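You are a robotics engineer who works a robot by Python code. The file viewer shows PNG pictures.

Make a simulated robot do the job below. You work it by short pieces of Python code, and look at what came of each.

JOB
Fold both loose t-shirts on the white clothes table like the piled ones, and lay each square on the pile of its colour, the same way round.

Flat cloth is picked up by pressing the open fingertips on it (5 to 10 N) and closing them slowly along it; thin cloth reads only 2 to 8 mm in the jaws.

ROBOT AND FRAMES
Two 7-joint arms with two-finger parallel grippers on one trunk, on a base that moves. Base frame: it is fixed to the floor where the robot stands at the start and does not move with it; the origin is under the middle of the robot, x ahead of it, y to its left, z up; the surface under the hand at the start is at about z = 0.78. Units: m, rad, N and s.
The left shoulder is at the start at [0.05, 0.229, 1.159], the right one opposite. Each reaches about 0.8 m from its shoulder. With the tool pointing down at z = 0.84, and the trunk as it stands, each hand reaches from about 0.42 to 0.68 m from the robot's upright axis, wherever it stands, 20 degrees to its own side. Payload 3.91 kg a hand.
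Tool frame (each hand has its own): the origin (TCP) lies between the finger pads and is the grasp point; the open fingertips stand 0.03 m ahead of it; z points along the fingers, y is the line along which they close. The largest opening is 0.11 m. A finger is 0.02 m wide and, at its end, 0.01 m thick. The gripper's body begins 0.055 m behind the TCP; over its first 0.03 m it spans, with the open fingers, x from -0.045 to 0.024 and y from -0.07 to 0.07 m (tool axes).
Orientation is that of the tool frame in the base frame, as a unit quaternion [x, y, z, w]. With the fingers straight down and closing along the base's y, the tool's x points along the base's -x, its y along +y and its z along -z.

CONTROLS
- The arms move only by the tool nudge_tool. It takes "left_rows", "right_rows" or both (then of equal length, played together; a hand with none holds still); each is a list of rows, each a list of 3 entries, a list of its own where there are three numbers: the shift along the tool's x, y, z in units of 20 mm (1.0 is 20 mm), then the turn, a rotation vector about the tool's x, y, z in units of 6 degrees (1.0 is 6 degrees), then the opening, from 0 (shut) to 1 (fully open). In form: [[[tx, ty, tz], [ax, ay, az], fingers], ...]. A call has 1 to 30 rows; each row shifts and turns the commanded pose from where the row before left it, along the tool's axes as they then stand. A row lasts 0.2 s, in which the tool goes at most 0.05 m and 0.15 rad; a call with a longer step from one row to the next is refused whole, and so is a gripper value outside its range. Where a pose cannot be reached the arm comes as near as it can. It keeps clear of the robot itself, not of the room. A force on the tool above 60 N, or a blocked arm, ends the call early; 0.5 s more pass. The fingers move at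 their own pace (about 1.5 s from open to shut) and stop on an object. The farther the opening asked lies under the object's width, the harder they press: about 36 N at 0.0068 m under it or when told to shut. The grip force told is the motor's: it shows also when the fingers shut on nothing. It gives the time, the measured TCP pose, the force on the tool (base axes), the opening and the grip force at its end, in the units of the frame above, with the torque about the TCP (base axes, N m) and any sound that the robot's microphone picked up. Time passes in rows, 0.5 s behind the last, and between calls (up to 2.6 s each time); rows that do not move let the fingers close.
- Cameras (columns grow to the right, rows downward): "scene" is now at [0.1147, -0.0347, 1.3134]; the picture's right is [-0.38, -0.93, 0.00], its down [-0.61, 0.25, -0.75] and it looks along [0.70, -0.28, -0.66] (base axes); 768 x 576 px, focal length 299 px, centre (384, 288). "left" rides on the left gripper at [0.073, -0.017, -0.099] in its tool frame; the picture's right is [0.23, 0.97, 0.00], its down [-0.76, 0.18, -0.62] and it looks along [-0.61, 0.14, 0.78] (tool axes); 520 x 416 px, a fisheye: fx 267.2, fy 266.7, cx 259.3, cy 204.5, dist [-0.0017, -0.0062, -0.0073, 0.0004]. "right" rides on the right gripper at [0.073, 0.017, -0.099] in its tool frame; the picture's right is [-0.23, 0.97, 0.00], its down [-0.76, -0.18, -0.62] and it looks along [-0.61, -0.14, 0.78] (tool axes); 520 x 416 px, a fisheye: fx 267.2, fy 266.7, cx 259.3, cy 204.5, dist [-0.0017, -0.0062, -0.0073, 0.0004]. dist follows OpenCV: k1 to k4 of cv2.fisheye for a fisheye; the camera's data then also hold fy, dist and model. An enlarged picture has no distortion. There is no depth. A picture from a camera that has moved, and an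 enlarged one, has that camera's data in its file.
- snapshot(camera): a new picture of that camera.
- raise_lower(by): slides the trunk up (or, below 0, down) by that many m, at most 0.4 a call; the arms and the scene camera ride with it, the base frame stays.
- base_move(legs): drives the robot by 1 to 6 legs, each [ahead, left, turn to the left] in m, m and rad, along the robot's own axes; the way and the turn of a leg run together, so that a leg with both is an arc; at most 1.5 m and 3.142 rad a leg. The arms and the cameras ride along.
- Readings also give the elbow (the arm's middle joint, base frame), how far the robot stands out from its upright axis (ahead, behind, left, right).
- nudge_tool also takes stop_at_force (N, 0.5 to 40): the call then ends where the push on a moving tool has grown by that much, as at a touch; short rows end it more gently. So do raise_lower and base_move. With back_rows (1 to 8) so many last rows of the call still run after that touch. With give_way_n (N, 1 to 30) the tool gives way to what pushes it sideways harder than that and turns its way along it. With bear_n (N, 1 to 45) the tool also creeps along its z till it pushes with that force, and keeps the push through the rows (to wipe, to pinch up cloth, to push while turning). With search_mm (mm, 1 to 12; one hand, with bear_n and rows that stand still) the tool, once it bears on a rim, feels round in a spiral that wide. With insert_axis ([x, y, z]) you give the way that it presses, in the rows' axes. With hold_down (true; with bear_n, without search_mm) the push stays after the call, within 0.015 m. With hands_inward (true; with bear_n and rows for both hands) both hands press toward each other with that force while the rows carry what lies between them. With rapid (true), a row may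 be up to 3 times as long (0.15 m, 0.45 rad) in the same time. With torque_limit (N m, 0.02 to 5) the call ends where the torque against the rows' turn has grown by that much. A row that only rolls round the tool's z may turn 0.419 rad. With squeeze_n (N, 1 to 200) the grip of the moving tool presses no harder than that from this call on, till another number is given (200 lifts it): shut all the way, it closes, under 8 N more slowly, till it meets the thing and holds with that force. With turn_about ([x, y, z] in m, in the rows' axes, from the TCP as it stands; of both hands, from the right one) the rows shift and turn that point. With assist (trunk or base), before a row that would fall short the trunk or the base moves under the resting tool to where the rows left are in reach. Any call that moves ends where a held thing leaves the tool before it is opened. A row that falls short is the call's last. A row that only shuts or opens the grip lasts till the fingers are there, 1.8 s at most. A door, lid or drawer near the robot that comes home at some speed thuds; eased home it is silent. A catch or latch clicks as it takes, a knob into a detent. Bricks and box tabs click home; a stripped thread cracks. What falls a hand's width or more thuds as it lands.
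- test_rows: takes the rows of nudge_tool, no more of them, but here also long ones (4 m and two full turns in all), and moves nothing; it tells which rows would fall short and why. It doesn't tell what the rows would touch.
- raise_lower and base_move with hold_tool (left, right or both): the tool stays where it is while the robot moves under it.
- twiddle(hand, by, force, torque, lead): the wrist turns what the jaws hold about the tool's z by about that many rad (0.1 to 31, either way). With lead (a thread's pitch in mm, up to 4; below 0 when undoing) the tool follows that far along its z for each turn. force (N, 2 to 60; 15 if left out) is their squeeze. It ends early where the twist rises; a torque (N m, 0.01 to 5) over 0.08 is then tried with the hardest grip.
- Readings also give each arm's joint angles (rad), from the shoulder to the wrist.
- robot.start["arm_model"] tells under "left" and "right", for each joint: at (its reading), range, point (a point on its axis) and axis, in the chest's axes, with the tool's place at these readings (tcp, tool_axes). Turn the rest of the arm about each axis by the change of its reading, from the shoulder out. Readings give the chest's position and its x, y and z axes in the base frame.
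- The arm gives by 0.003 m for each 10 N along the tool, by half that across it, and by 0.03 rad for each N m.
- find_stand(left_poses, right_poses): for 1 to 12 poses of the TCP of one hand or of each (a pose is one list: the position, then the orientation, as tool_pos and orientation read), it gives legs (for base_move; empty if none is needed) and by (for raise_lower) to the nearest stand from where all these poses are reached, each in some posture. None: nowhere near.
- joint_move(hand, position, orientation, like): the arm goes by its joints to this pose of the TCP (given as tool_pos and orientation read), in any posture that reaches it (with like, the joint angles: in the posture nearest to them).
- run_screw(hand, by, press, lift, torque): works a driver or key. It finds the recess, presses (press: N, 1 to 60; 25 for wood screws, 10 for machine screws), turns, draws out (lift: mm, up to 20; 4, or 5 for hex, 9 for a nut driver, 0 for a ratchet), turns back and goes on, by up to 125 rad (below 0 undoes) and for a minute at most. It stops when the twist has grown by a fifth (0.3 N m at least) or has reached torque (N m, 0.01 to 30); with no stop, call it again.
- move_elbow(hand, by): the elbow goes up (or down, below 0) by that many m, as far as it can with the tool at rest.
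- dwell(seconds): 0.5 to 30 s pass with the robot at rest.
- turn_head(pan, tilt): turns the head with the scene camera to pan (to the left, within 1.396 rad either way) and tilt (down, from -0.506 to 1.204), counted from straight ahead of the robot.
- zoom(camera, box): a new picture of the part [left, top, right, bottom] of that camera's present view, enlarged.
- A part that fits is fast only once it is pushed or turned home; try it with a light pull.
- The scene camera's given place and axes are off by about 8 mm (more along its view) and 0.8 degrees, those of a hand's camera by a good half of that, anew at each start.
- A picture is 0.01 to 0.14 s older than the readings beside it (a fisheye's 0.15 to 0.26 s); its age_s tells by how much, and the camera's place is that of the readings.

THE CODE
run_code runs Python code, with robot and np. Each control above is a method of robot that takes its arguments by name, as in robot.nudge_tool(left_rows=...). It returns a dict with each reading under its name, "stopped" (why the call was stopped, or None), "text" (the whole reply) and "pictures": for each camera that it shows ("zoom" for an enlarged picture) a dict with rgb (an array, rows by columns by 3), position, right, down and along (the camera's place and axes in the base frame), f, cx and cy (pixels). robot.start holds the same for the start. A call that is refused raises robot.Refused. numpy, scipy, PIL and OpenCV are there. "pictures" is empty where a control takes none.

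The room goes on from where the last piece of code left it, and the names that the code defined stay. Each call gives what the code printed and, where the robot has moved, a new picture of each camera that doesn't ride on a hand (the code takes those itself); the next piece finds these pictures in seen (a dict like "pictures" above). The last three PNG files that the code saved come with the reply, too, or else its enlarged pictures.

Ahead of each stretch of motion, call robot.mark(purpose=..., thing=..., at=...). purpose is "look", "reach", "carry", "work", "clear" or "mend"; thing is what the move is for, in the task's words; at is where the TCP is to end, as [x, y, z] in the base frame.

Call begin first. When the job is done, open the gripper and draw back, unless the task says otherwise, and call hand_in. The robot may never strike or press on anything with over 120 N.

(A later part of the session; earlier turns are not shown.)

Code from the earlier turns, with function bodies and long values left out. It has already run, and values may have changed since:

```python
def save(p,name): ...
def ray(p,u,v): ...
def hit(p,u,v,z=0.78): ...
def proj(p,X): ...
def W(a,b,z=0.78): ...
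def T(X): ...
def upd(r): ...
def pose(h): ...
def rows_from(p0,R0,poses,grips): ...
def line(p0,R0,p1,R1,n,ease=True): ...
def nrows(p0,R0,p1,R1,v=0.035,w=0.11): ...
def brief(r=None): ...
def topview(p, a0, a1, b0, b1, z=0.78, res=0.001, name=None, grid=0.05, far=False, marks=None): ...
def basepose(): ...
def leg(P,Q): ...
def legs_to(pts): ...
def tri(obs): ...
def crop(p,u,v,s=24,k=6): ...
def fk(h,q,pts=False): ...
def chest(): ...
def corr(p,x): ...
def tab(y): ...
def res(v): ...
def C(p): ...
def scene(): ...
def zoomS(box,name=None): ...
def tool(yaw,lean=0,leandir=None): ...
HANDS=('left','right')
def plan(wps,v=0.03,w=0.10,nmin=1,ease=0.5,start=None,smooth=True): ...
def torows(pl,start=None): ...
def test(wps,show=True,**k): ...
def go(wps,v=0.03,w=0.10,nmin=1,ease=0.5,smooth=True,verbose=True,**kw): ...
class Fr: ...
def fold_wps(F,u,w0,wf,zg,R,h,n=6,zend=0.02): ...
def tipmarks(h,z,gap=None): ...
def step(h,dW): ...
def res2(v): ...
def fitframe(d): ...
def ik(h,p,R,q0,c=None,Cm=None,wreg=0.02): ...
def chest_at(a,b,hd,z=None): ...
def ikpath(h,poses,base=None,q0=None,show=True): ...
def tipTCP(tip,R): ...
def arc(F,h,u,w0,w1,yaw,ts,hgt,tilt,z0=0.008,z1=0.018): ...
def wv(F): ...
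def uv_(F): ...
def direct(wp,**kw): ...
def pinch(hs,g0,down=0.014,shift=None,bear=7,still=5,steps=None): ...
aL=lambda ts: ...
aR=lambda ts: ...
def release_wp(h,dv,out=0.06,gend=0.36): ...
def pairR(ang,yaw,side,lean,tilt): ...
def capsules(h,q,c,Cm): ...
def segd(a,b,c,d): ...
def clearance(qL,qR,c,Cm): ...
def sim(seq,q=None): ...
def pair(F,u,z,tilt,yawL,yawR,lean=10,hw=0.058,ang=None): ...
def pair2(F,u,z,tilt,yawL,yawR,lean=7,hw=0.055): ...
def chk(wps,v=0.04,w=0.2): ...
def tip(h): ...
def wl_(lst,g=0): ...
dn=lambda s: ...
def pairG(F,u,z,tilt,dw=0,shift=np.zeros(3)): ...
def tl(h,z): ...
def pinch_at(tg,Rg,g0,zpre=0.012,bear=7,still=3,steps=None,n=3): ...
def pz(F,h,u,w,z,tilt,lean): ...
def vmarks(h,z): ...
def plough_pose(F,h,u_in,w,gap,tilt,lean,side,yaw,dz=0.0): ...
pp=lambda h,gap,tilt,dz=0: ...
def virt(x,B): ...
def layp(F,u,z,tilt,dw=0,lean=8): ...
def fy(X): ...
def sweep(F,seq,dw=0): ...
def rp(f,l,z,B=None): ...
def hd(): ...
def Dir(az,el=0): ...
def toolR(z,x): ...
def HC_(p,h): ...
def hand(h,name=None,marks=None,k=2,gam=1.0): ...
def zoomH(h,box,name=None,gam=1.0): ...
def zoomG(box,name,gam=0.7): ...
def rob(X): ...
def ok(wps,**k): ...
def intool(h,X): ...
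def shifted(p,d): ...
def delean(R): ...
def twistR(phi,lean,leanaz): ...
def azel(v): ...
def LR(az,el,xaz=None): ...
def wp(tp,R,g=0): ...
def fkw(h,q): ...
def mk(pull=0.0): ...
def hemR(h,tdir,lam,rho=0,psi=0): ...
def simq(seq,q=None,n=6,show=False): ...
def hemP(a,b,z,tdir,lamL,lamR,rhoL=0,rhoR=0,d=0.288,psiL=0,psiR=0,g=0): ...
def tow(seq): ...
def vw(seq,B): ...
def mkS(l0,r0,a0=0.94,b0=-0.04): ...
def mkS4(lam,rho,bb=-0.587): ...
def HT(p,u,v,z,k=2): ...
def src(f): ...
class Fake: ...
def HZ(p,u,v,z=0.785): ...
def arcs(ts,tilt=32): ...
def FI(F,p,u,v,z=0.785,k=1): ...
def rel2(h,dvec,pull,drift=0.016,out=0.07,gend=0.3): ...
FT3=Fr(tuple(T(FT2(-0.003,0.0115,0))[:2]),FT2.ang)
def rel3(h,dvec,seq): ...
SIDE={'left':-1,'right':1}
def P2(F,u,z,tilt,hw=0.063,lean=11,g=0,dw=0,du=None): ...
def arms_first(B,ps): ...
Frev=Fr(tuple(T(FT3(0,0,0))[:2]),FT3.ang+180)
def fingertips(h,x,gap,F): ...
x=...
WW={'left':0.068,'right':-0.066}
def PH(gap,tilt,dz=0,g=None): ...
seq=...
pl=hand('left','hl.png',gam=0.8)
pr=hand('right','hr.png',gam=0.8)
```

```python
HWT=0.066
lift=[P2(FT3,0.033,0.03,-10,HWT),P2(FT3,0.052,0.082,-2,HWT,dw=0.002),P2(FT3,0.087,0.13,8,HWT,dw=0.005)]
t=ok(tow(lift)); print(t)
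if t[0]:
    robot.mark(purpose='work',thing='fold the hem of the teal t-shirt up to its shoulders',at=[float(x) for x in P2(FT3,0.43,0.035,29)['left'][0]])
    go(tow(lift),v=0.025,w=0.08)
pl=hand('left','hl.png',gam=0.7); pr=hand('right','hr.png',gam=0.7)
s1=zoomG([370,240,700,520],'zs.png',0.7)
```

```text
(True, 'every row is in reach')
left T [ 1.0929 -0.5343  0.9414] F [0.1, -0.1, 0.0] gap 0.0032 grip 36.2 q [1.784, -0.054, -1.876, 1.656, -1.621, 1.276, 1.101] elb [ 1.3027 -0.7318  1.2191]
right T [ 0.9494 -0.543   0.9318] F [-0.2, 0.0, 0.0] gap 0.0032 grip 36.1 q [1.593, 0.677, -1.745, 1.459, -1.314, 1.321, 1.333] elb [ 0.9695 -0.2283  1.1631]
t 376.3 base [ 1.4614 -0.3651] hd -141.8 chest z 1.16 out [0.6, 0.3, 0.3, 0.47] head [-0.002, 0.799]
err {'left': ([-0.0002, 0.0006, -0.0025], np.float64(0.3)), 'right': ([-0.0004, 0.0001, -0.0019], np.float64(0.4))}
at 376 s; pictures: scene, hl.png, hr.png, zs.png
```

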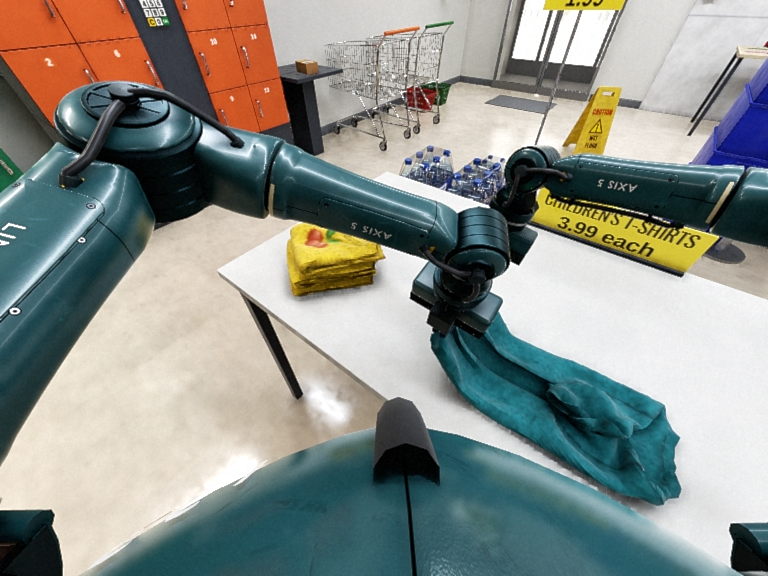

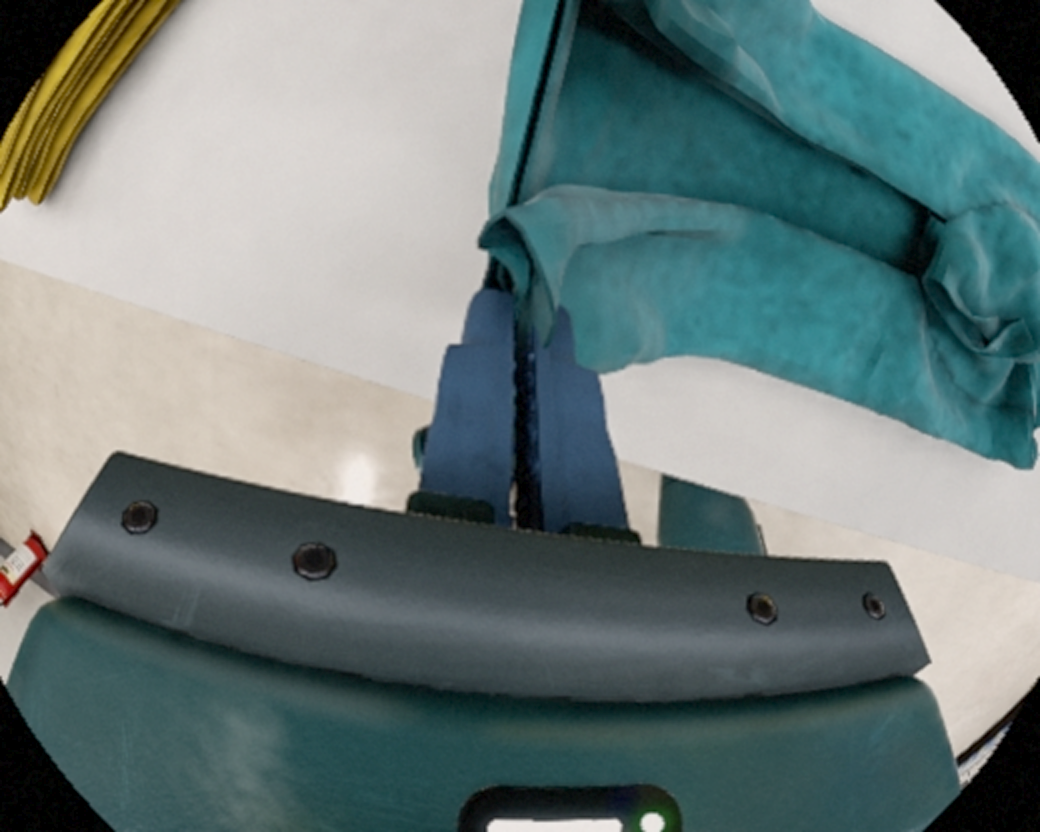

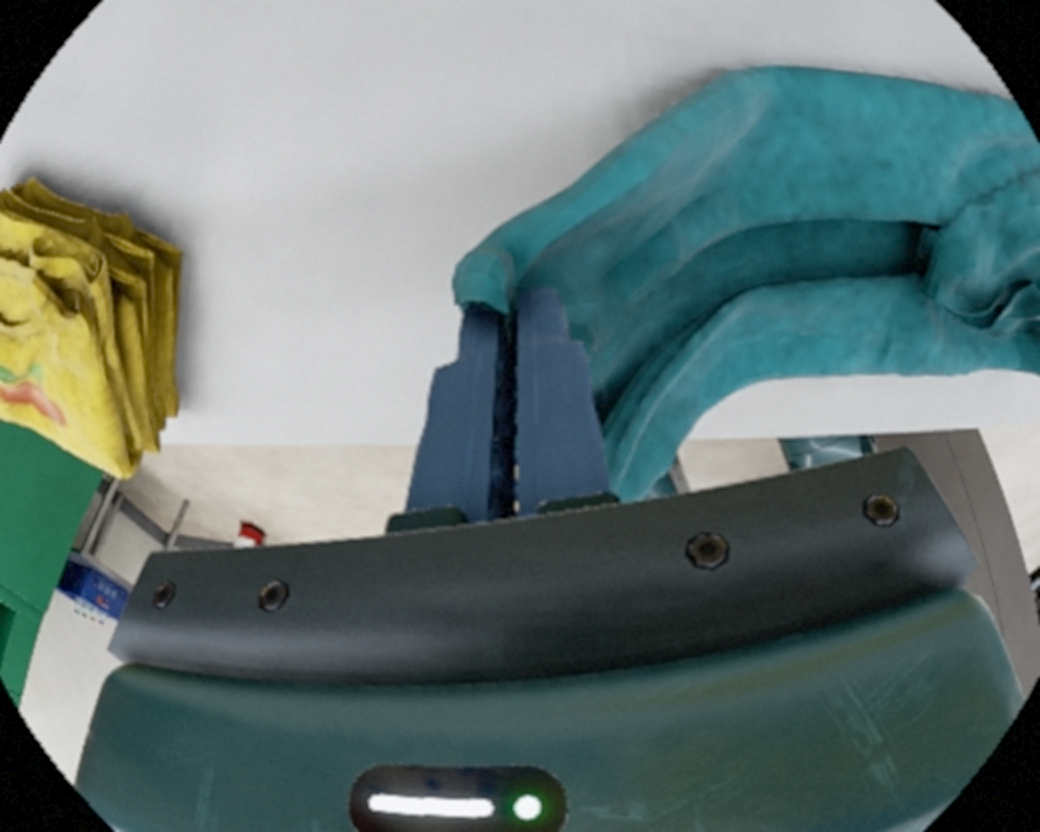

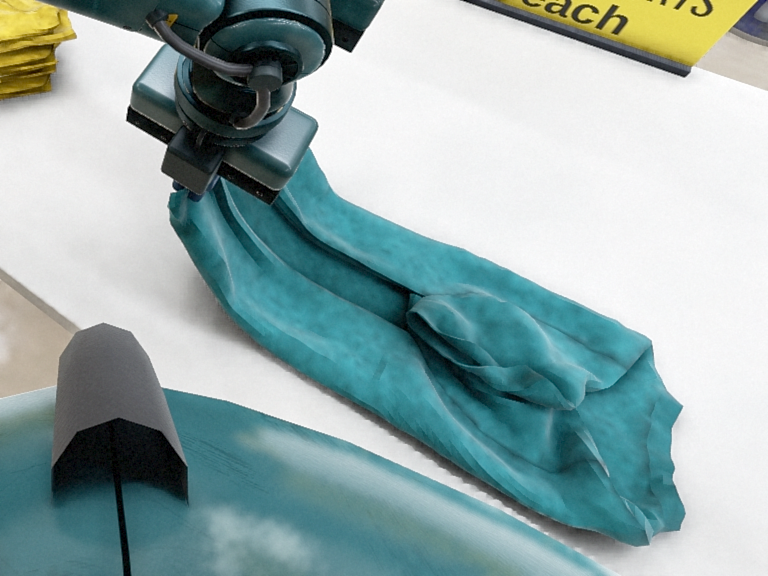

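```python
bp=basepose(); B6=(1.459,float(bp[1])+0.298,218)
r=robot.base_move(legs=legs_to([B6])); upd(r); brief(r); print(r['stopped'])
for h in HANDS: print(h,np.round(FT3.inv(T(tip(h))[:2]),4),round(tip(h)[2],4))
pl=hand('left','hl.png',gam=0.7); pr=hand('right','hr.png',gam=0.7)
s1=zoomG([320,250,560,430],'zs.png',0.7)
```

```text
left T [ 1.0932 -0.2362  0.9413] F [0.5, -0.1, -0.1] gap 0.0032 grip 35.8 q [1.782, -0.052, -1.878, 1.656, -1.621, 1.274, 1.101] elb [ 1.303  -0.434   1.2192]
right T [ 0.9496 -0.2449  0.9316] F [0.3, 0.3, 0.0] gap 0.0032 grip 35.6 q [1.593, 0.677, -1.745, 1.459, -1.314, 1.323, 1.333] elb [0.9696 0.0692 1.1619]
t 378.9 base [ 1.4579 -0.064 ] hd -142.0 chest z 1.16 out [0.6, 0.3, 0.3, 0.48] head [-0.002, 0.799]
None
left [ 0.3851 -0.0784] 0.9121
right [0.3849 0.0541] 0.9024
at 379 s; pictures: scene, hl.png, hr.png, zs.png
```

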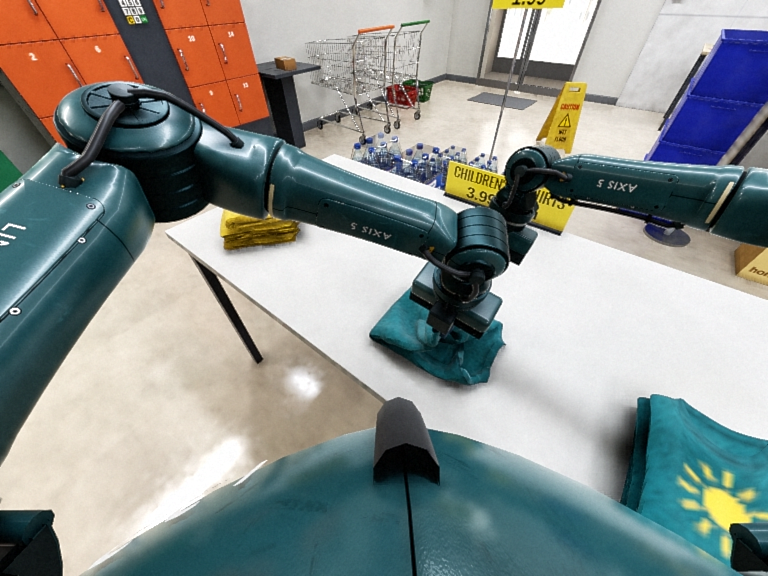

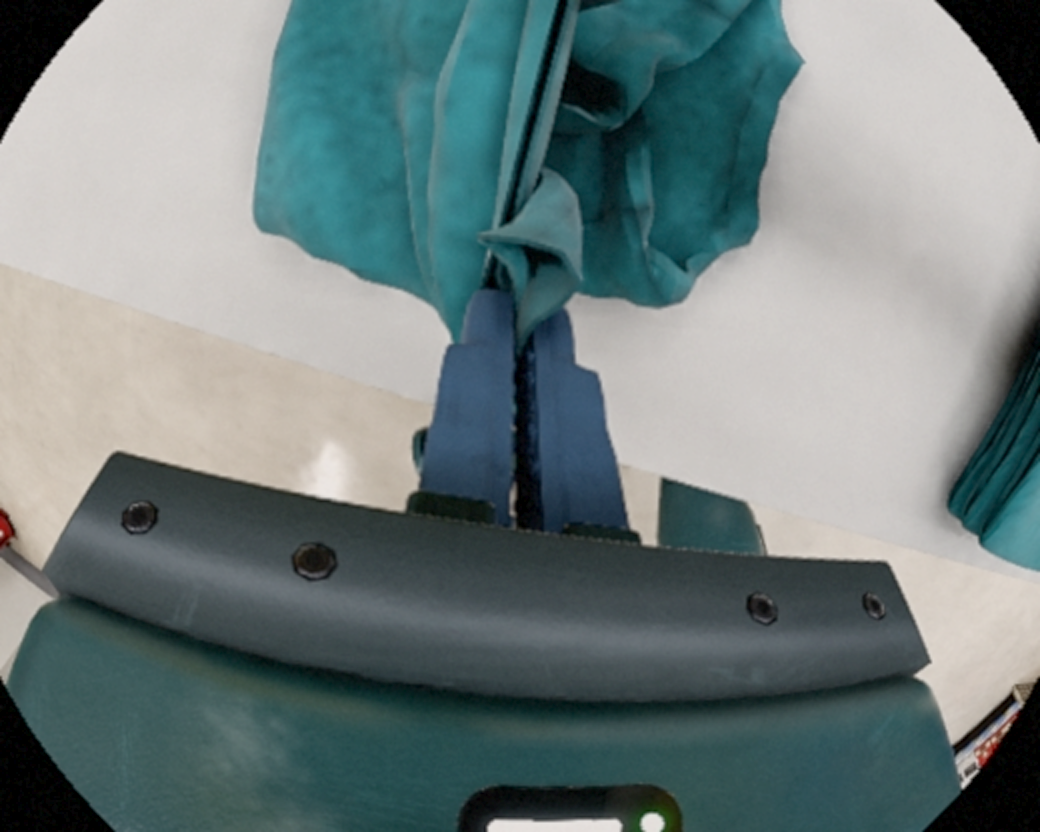

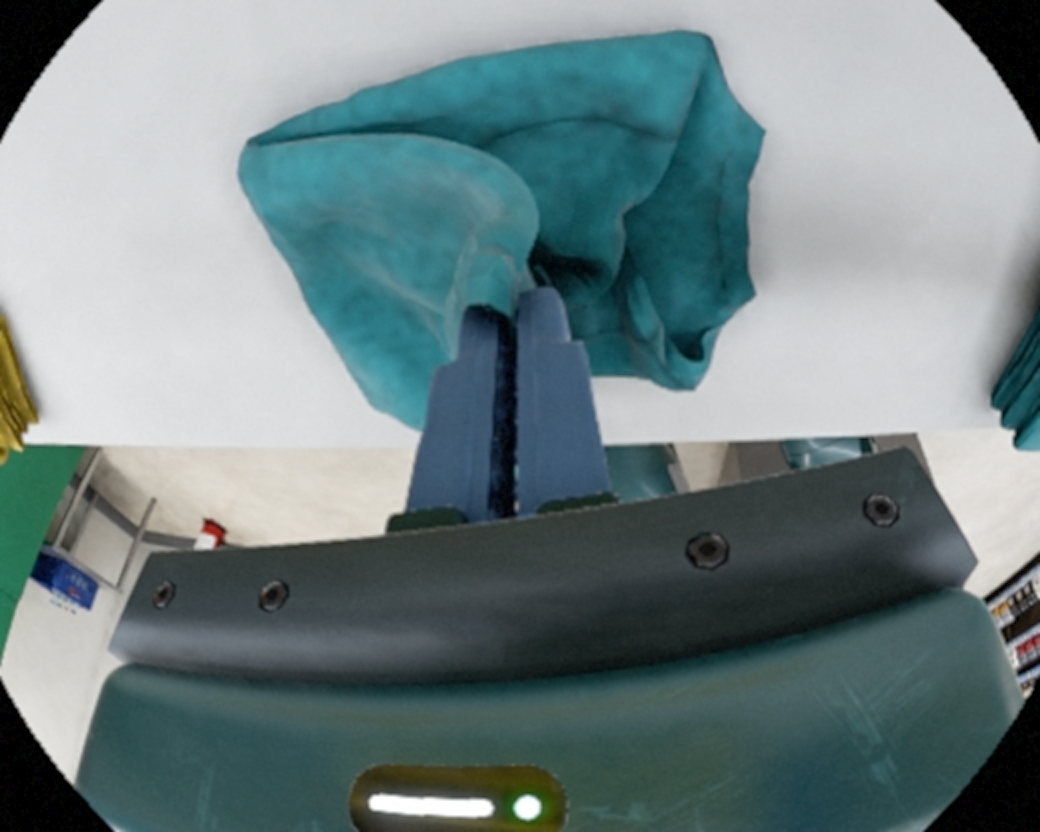

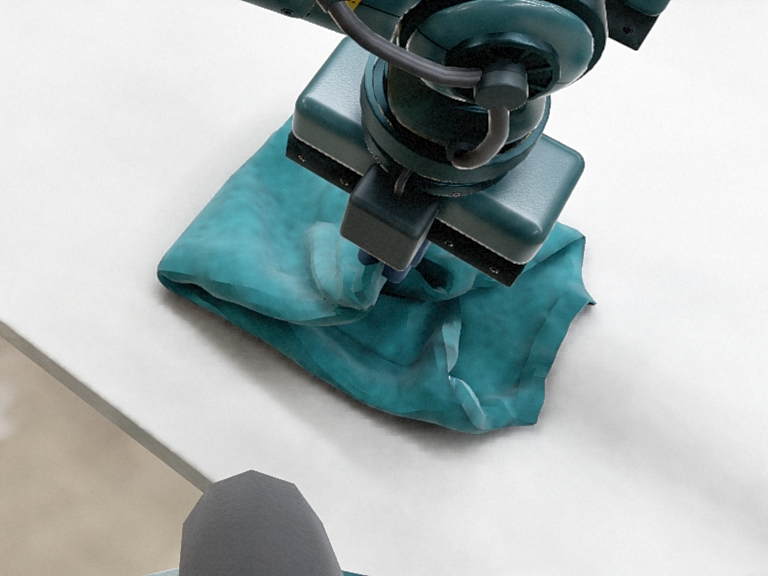

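```python
for nm,px,z in [('fold near',(256,215),0.795),('fold mid',(275,60),0.795),('neckN',(752,243),0.785),('neckF',(803,62),0.785),('shN',(672,305),0.79)]: print('L',nm,FI(FT3,pl,*px,z,k=2))
for nm,px,z in [('fold far',(241,165),0.787),('fold mid',(305,290),0.787),('fold near',(372,403),0.787),('shF',(710,35),0.785),('neckF',(764,131),0.777),('neckN',(753,295),0.777),('shN',(695,388),0.782),('far edge',(480,55),0.785)]: print('R',nm,FI(FT3,pr,*px,z,k=2))
for nm,px,z in [('fold near',(158,270),0.795),('fold far',(290,120),0.795),('neckN',(538,424),0.785),('neckF',(596,303),0.785),('shF',(584,237),0.795),('shN',(480,433),0.785),('near',(300,365),0.785)]: print('S',nm,FI(FT3,s1,*px,z))
```

```text
L fold near [ 0.231  -0.0858]
L fold mid [0.2278 0.0002]
L neckN [ 0.4894 -0.0409]
L neckF [0.4889 0.0629]
L shN [ 0.4573 -0.0847]
R fold far [0.2346 0.0893]
R fold mid [0.2303 0.0023]
R fold near [ 0.2273 -0.1038]
R shF [0.4626 0.1004]
R neckF [0.4873 0.0506]
R neckN [ 0.4853 -0.0506]
R shN [ 0.4507 -0.1228]
R far edge [0.3677 0.1047]
S fold near [ 0.2358 -0.091 ]
S fold far [0.2367 0.0769]
S neckN [ 0.4832 -0.0479]
S neckF [0.4835 0.0542]
S shF [0.4591 0.0934]
S shN [ 0.4572 -0.0724]
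S near [ 0.3469 -0.0934]
at 379 s; pictures: none, as the robot has not moved
```

```python
dn=[P2(FT3,0.41,0.108,14,HWT,dw=-0.005),P2(FT3,0.43,0.07,22,HWT,dw=0.0),P2(FT3,0.44,0.036,27,HWT,dw=0.001)]
t=ok(tow(dn)); print(t); chk(tow(dn))
print(ok(tow(dn+[P2(FT3,0.47,0.04,22,HWT,dw=0.001)])))
if t[0]: go(tow(dn),v=0.02,w=0.07)
pl=hand('left','hl.png',gam=0.7); pr=hand('right','hr.png',gam=0.7)
s1=zoomG([340,270,560,435],'zs.png',0.7)
```

```text
(True, 'every row is in reach')
clearance [0.04 0.04 0.04] ikerr 0.0 {'left': [1.17, -0.37, -1.71, 1.27, -2.33, 1.79, 1.01], 'right': [1.31, 0.98, -1.71, 1.58, -1.29, 0.88, 0.98]}
(True, 'every row is in reach')
left T [ 1.0765 -0.1736  0.8465] F [0.6, -0.5, -0.2] gap 0.0032 grip 35.7 q [1.351, -0.41, -1.881, 1.274, -2.077, 1.646, 1.115] elb [ 1.2647 -0.331   1.0951]
right T [ 0.9327 -0.1823  0.8364] F [0.0, 0.0, 0.0] gap 0.0032 grip 35.8 q [1.316, 0.977, -1.717, 1.576, -1.286, 0.876, 0.97] elb [0.9843 0.1645 1.11  ]
t 381.7 base [ 1.4626 -0.0669] hd -142.0 chest z 1.1611 out [0.56, 0.3, 0.3, 0.54] head [-0.002, 0.799]
err {'left': ([0.0003, -0.0007, -0.0004], np.float64(0.2)), 'right': ([-0.0003, -0.0011, -0.0003], np.float64(0.2))}
at 384 s; pictures: scene, hl.png, hr.png, zs.png
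```

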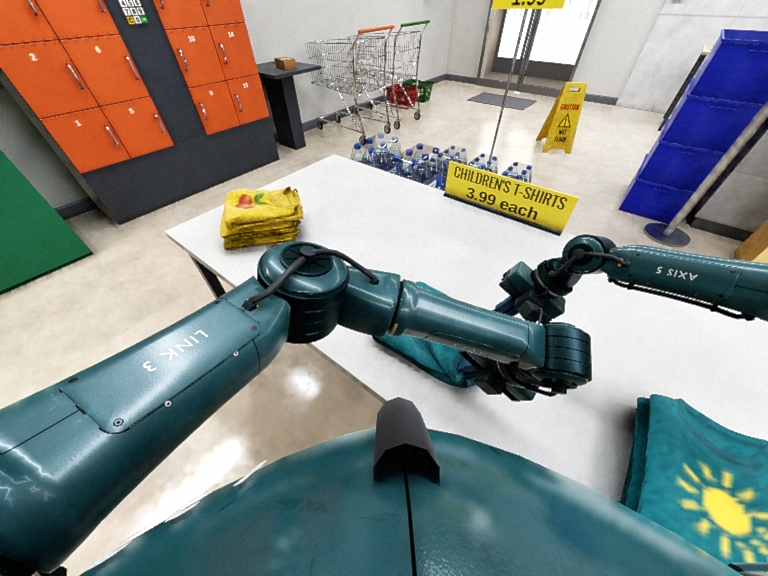

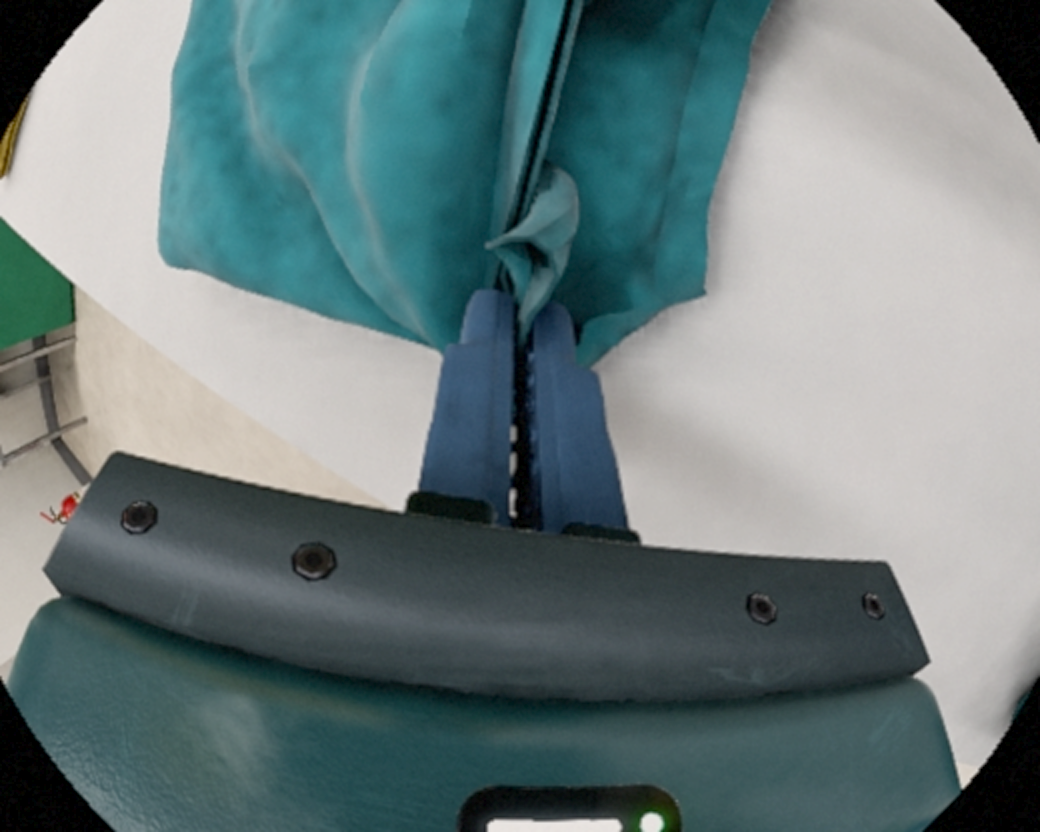

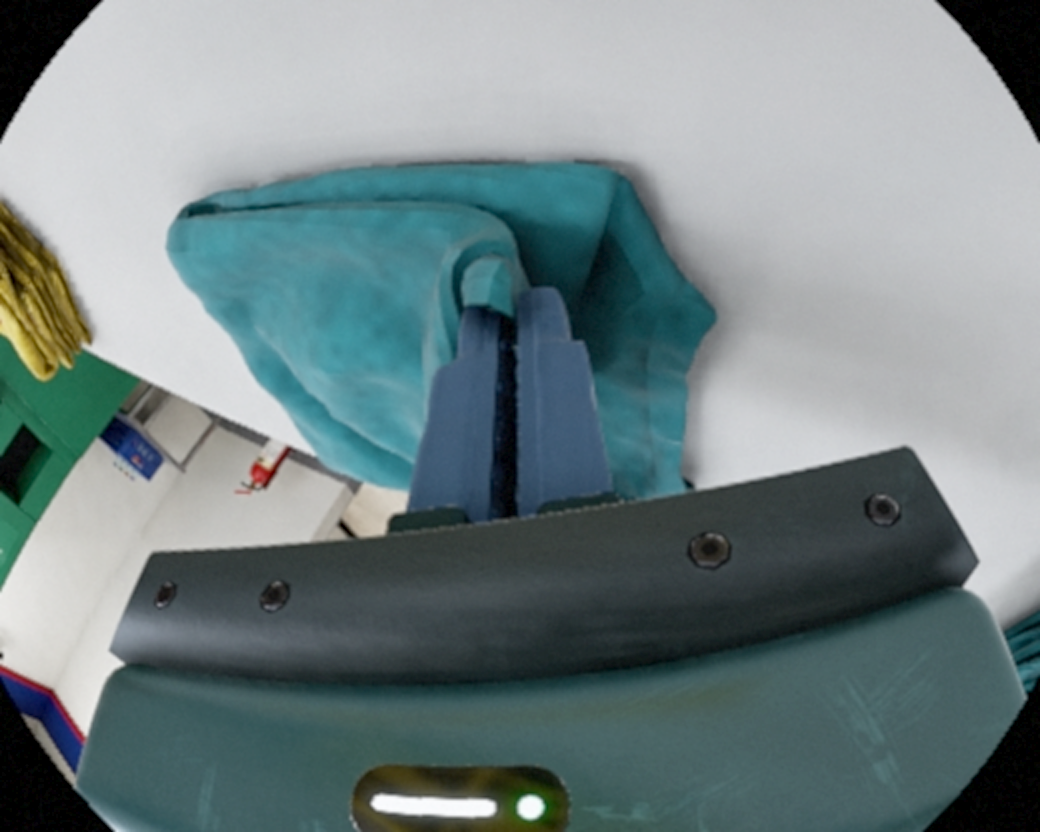

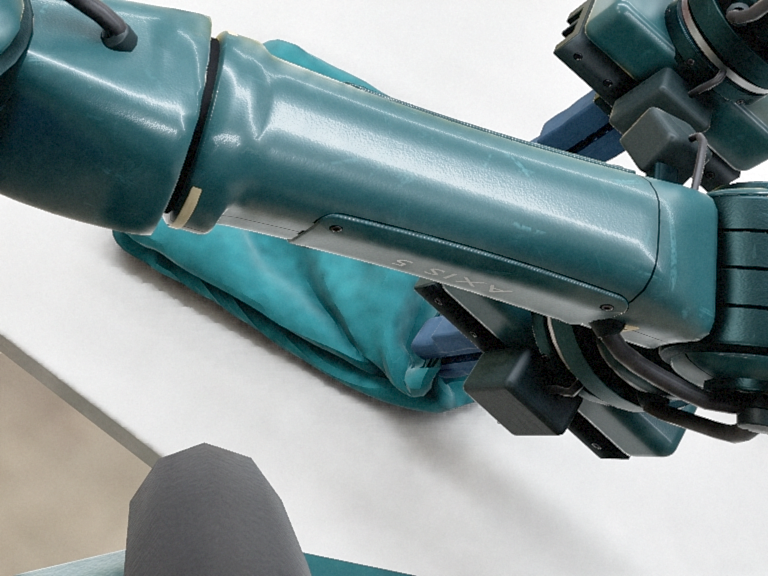

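```python
for nm,px,z in [('fold near',(160,245),0.795),('fold mid',(175,70),0.80),('neckN',(706,292),0.785),('near',(330,318),0.795)]: print('L',nm,FI(FT3,pl,*px,z,k=2))
for nm,px,z in [('fold far',(168,245),0.787),('shF',(620,175),0.785),('neckF',(716,318),0.777),('far edge',(400,166),0.78)]: print('R',nm,FI(FT3,pr,*px,z,k=2))
for nm,px,z in [('fold near',(114,235),0.795),('fold far',(268,42),0.80),('near',(300,355),0.785)]: print('S',nm,FI(FT3,s1,*px,z))
for h in HANDS: print(h,np.round(FT3.inv(T(tip(h))[:2]),4),round(tip(h)[2],4))
```

```text
L fold near [ 0.212  -0.0922]
L fold mid [0.2172 0.0068]
L neckN [ 0.4859 -0.0434]
L near [ 0.3523 -0.0958]
R fold far [0.2053 0.0789]
R shF [0.4629 0.1005]
R neckF [0.4873 0.0482]
R far edge [0.3891 0.1023]
S fold near [ 0.2458 -0.0927]
S fold far [0.2417 0.0978]
S near [ 0.3751 -0.094 ]
left [ 0.4394 -0.0653] 0.8202
right [0.439  0.0673] 0.8101
at 384 s; pictures: none, as the robot has not moved
```

```python
rel=[P2(FT3,u,z,t_,HWT,g=g,dw=0.001) for u,z,t_,g in [(0.447,0.033,26,0),(0.453,0.030,25,0),(0.458,0.030,24,0.14),(0.466,0.031,22,0.2),(0.474,0.035,20,0.26),(0.478,0.049,17,0.34),(0.474,0.068,14,0.44)]]
t=ok(tow(rel)); print(t); chk(tow(rel))
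if t[0]:
    direct(tow(rel))
pl=hand('left','hl.png',gam=0.7); pr=hand('right','hr.png',gam=0.7)
s1=zoomG([340,270,560,435],'zs.png',0.7)
```

```text
(True, 'every row is in reach')
clearance [0.05 0.04] ikerr 0.0036 {'left': [1.07, -0.34, -1.47, 1.37, -2.39, 1.82, 0.95], 'right': [1.46, 0.99, -1.77, 1.63, -1.37, 1.13, 1.15]}
left T [ 1.0743 -0.1447  0.882 ] F [0.5, -0.4, -0.5] gap 0.0486 grip 0.0 q [1.26, -0.335, -1.628, 1.372, -2.152, 1.684, 1.072] elb [ 1.2745 -0.3486  1.0719]
right T [ 0.9316 -0.1532  0.8718] F [-0.3, 0.2, -0.3] gap 0.049 grip 0.1 q [1.457, 0.988, -1.759, 1.635, -1.374, 1.131, 1.154] elb [0.9809 0.1653 1.1358]
t 388.9 base [ 1.4626 -0.0669] hd -142.0 chest z 1.1611 out [0.55, 0.3, 0.3, 0.54] head [-0.002, 0.799]
at 389 s; pictures: scene, hl.png, hr.png, zs.png
```

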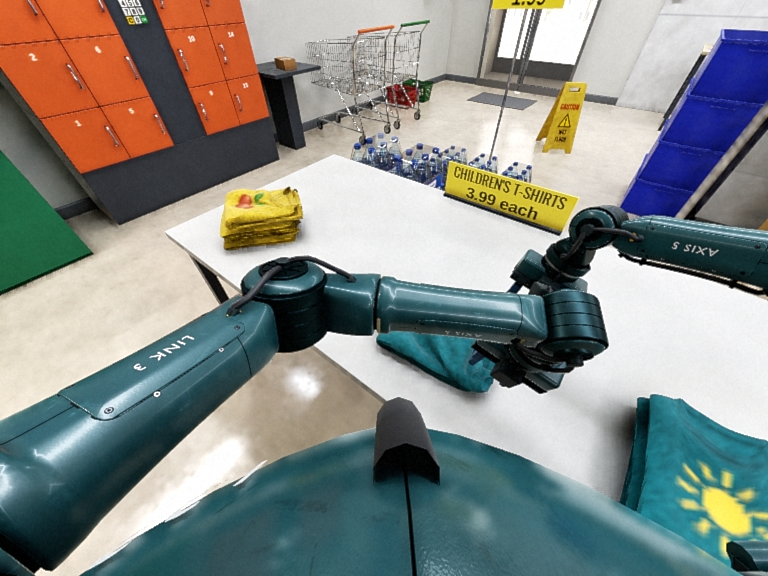

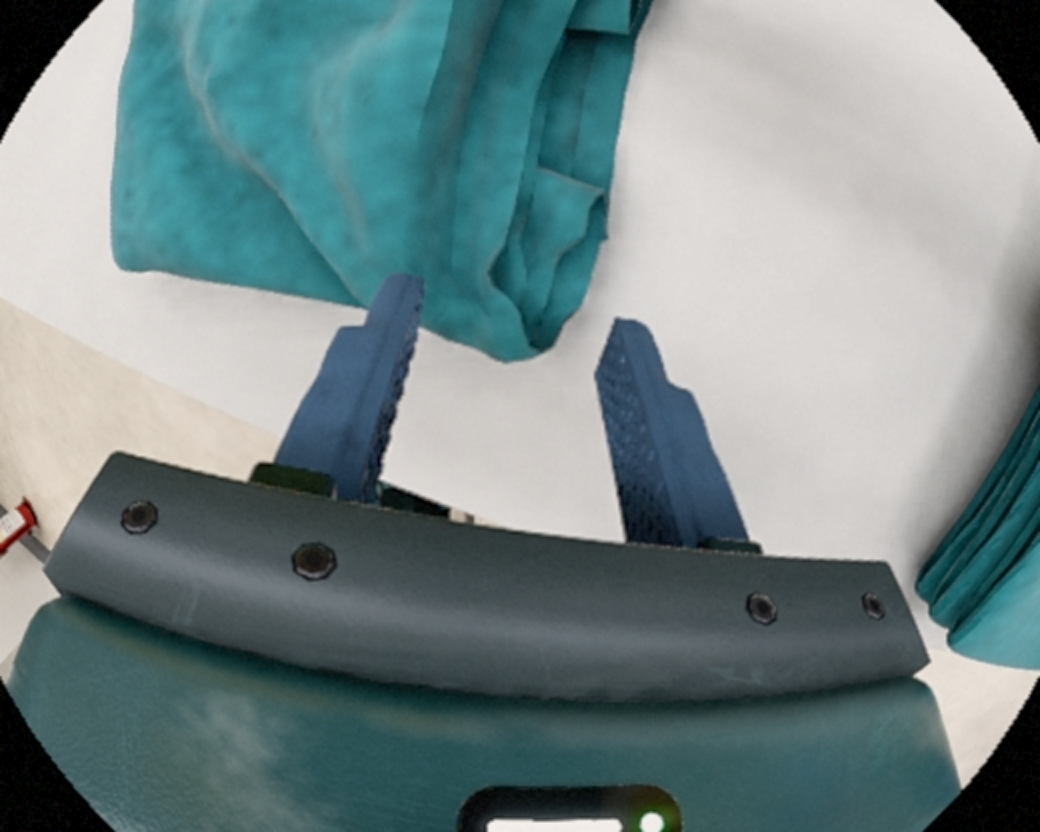

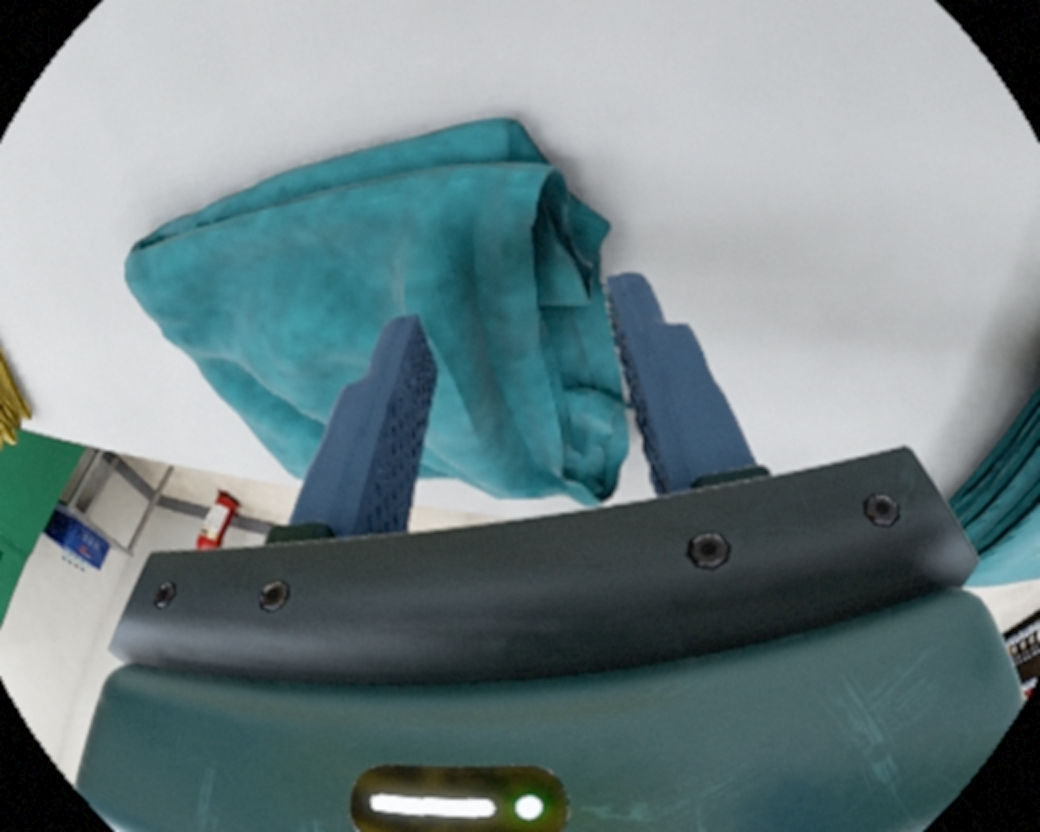

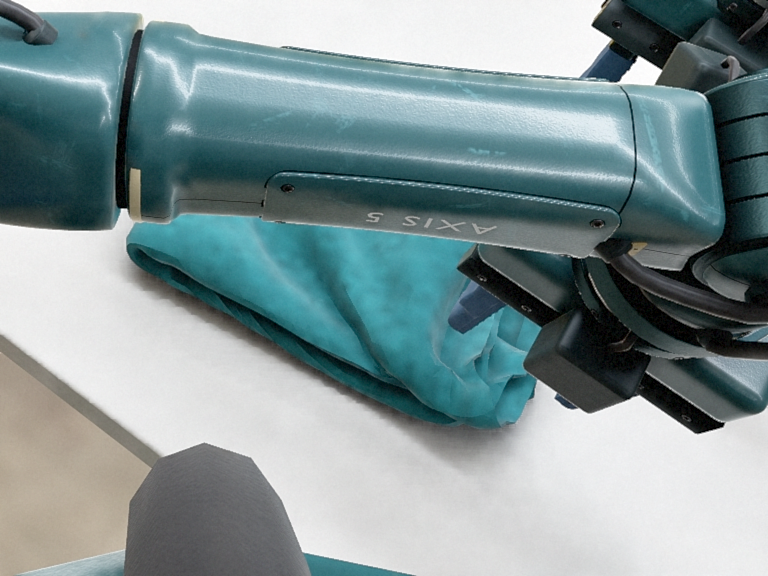

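```python
def TR(F,obs):
    X=tri(obs); 
    X0=X[0] if isinstance(X,tuple) else X
    t_=T(X0); return np.round(F.inv(t_[:2]),4),round(float(t_[2]),4),(np.round(X[1],4) if isinstance(X,tuple) else None)
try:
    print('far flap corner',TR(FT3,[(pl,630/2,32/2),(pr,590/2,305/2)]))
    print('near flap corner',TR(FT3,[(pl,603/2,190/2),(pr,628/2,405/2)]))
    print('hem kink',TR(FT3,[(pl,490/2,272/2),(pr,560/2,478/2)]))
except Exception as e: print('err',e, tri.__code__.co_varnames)
for nm,px in [('top hem',(490,272)),('top hem2',(525,160)),('near corner',(540,352)),('near corner2',(505,360)),('edge',(575,312)),('neckN',(608,238))]: print('L',nm,[FI(FT3,pl,*px,z,k=2) for z in (0.785,0.80,0.815)])
for nm,px in [('far corner',(555,168)),('top hem',(532,240)),('shF',(515,121)),('neckF',(610,227)),('sh edge',(550,163))]: print('R',nm,[FI(FT3,pr,*px,z,k=2) for z in (0.777,0.792,0.807)])
for nm,px,z in [('fold near',(127,250),0.795),('near',(300,355),0.785),('near corner',(500,430),0.79)]: print('S',nm,FI(FT3,s1,*px,z))
zl=zoomH('left',[190,0,340,200],'zl.png',0.6); zr=zoomH('right',[220,50,340,260],'zr.png',0.6)
```

```text
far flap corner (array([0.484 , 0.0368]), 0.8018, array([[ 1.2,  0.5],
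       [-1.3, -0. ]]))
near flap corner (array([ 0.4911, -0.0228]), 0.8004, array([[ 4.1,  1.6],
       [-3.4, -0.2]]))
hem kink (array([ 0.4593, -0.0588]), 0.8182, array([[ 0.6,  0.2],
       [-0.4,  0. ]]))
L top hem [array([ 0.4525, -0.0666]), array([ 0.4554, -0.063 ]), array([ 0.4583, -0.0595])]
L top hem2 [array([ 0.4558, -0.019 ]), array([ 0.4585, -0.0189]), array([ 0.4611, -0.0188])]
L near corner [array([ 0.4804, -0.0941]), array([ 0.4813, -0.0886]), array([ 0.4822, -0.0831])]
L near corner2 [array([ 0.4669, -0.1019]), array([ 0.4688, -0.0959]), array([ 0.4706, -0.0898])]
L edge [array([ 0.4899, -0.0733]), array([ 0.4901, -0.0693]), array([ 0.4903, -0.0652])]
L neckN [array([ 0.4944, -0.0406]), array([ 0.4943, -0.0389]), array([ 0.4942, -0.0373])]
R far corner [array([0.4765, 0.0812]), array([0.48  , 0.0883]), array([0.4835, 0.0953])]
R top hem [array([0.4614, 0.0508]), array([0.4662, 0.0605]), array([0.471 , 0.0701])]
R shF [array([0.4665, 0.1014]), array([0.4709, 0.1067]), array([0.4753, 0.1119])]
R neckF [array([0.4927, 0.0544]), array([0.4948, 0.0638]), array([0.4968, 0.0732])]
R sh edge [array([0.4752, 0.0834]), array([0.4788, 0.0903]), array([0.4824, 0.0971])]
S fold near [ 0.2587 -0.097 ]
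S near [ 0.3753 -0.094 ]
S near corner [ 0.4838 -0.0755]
at 389 s; pictures: zl.png, zr.png
```

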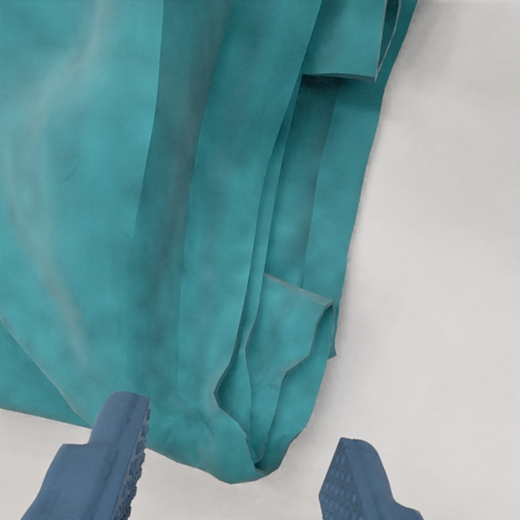

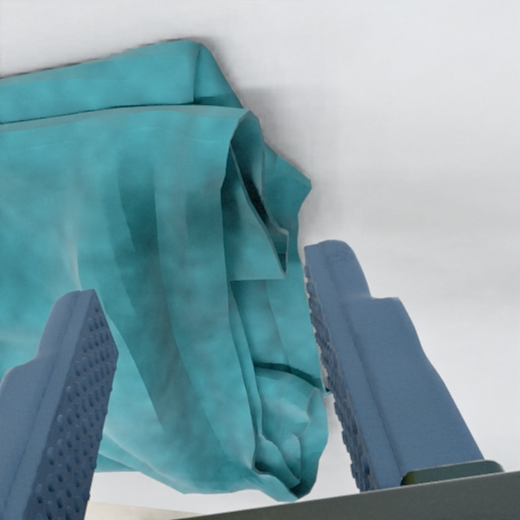

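```python
WG={'left':-0.066,'right':0.069}
def PG(gap,tilt,dz=0,g=None,uin=0.431):
    o={}
    for h in HANDS:
        p_,R_=plough_pose(FT3,h,uin,WG[h],gap,tilt,8,SIDE[h],FT3.ang-90,dz)[:2]
        o[h]=(p_,R_,gap/0.11 if g is None else g)
    return o
print(fingertips('left',PG(0.066,10)['left'],0.066,FT3),fingertips('left',PG(0.009,18)['left'],0.009,FT3))
gs=[PG(0.066,10,0.04),PG(0.066,10,0),PG(0.04,13),PG(0.009,18)]
up=[P2(FT3,0.43,0.06,14,0.0675,8,dw=0.0015),P2(FT3,0.39,0.16,6,0.0675,8),P2(FT3,0.33,0.27,0,0.0675,8)]
print(ok(tow(gs+up))); chk(tow(gs+up))
s=scene()
sp=zoomG([600,380,768,576],'zs.png',0.7)
```

```text
[([0.431, -0.066], 0.7983), ([0.496, -0.066], 0.7868)] [([0.431, -0.066], 0.7909), ([0.4396, -0.066], 0.7881)]
(True, 'every row is in reach')
clearance [0.03 0.03 0.03 0.03 0.03 0.03 0.03 0.03 0.03 0.03] ikerr 0.0 {'left': [1.52, 0.08, -1.16, 1.54, -1.74, 1.88, 0.79], 'right': [1.82, 0.38, -1.68, 1.08, -1.23, 1.7, 1.32]}
at 389 s; pictures: scene, zs.png
```

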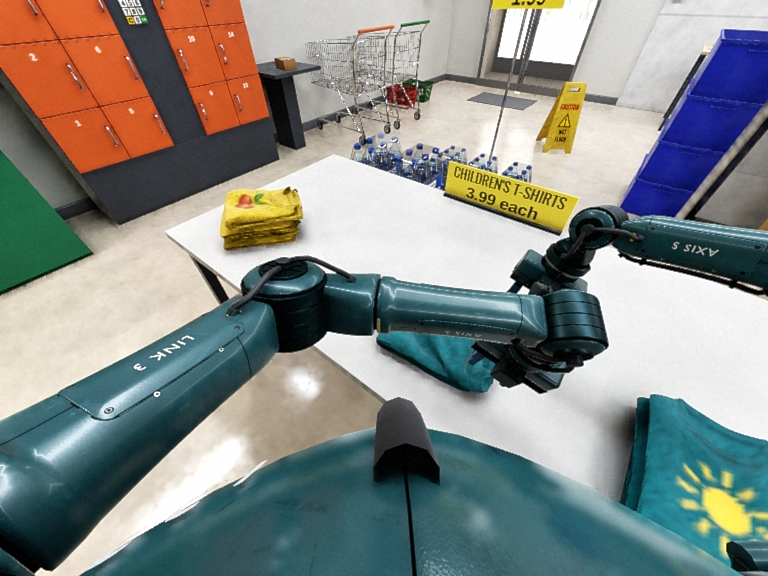

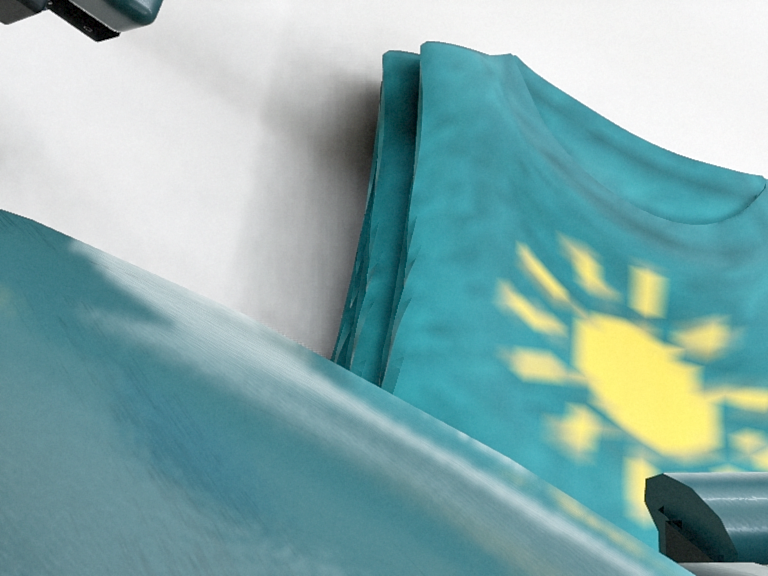

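```python
robot.mark(purpose='reach',thing='open end of the folded teal t-shirt',at=[float(x) for x in PG(0.009,18)['left'][0]])
go(tow([PG(0.066,11,0.045),PG(0.066,10,0.012)]),v=0.016)
pl=hand('left','hl.png',gam=0.7); pr=hand('right','hr.png',gam=0.7)
s1=zoomG([340,270,560,435],'zs.png',0.7)
```

```text
left T [ 1.0749 -0.1587  0.8334] F [0.3, -0.3, 0.0] gap 0.0659 grip 0.1 q [1.178, -0.286, -1.662, 1.309, -2.149, 1.576, 1.014] elb [ 1.2855 -0.3584  1.0479]
right T [ 0.9325 -0.1662  0.8216] F [-0.3, 0.5, -0.1] gap 0.0659 grip 0.0 q [1.391, 0.883, -1.806, 1.564, -1.489, 1.068, 1.222] elb [0.9763 0.1347 1.118 ]
t 390.1 base [ 1.4626 -0.0669] hd -142.0 chest z 1.1611 out [0.56, 0.3, 0.3, 0.52] head [-0.002, 0.799]
err {'left': ([0.0001, -0.0009, -0.0004], np.float64(0.3)), 'right': ([0.0008, -0.0002, -0.001], np.float64(0.4))}
at 391 s; pictures: scene, hl.png, hr.png, zs.png
```

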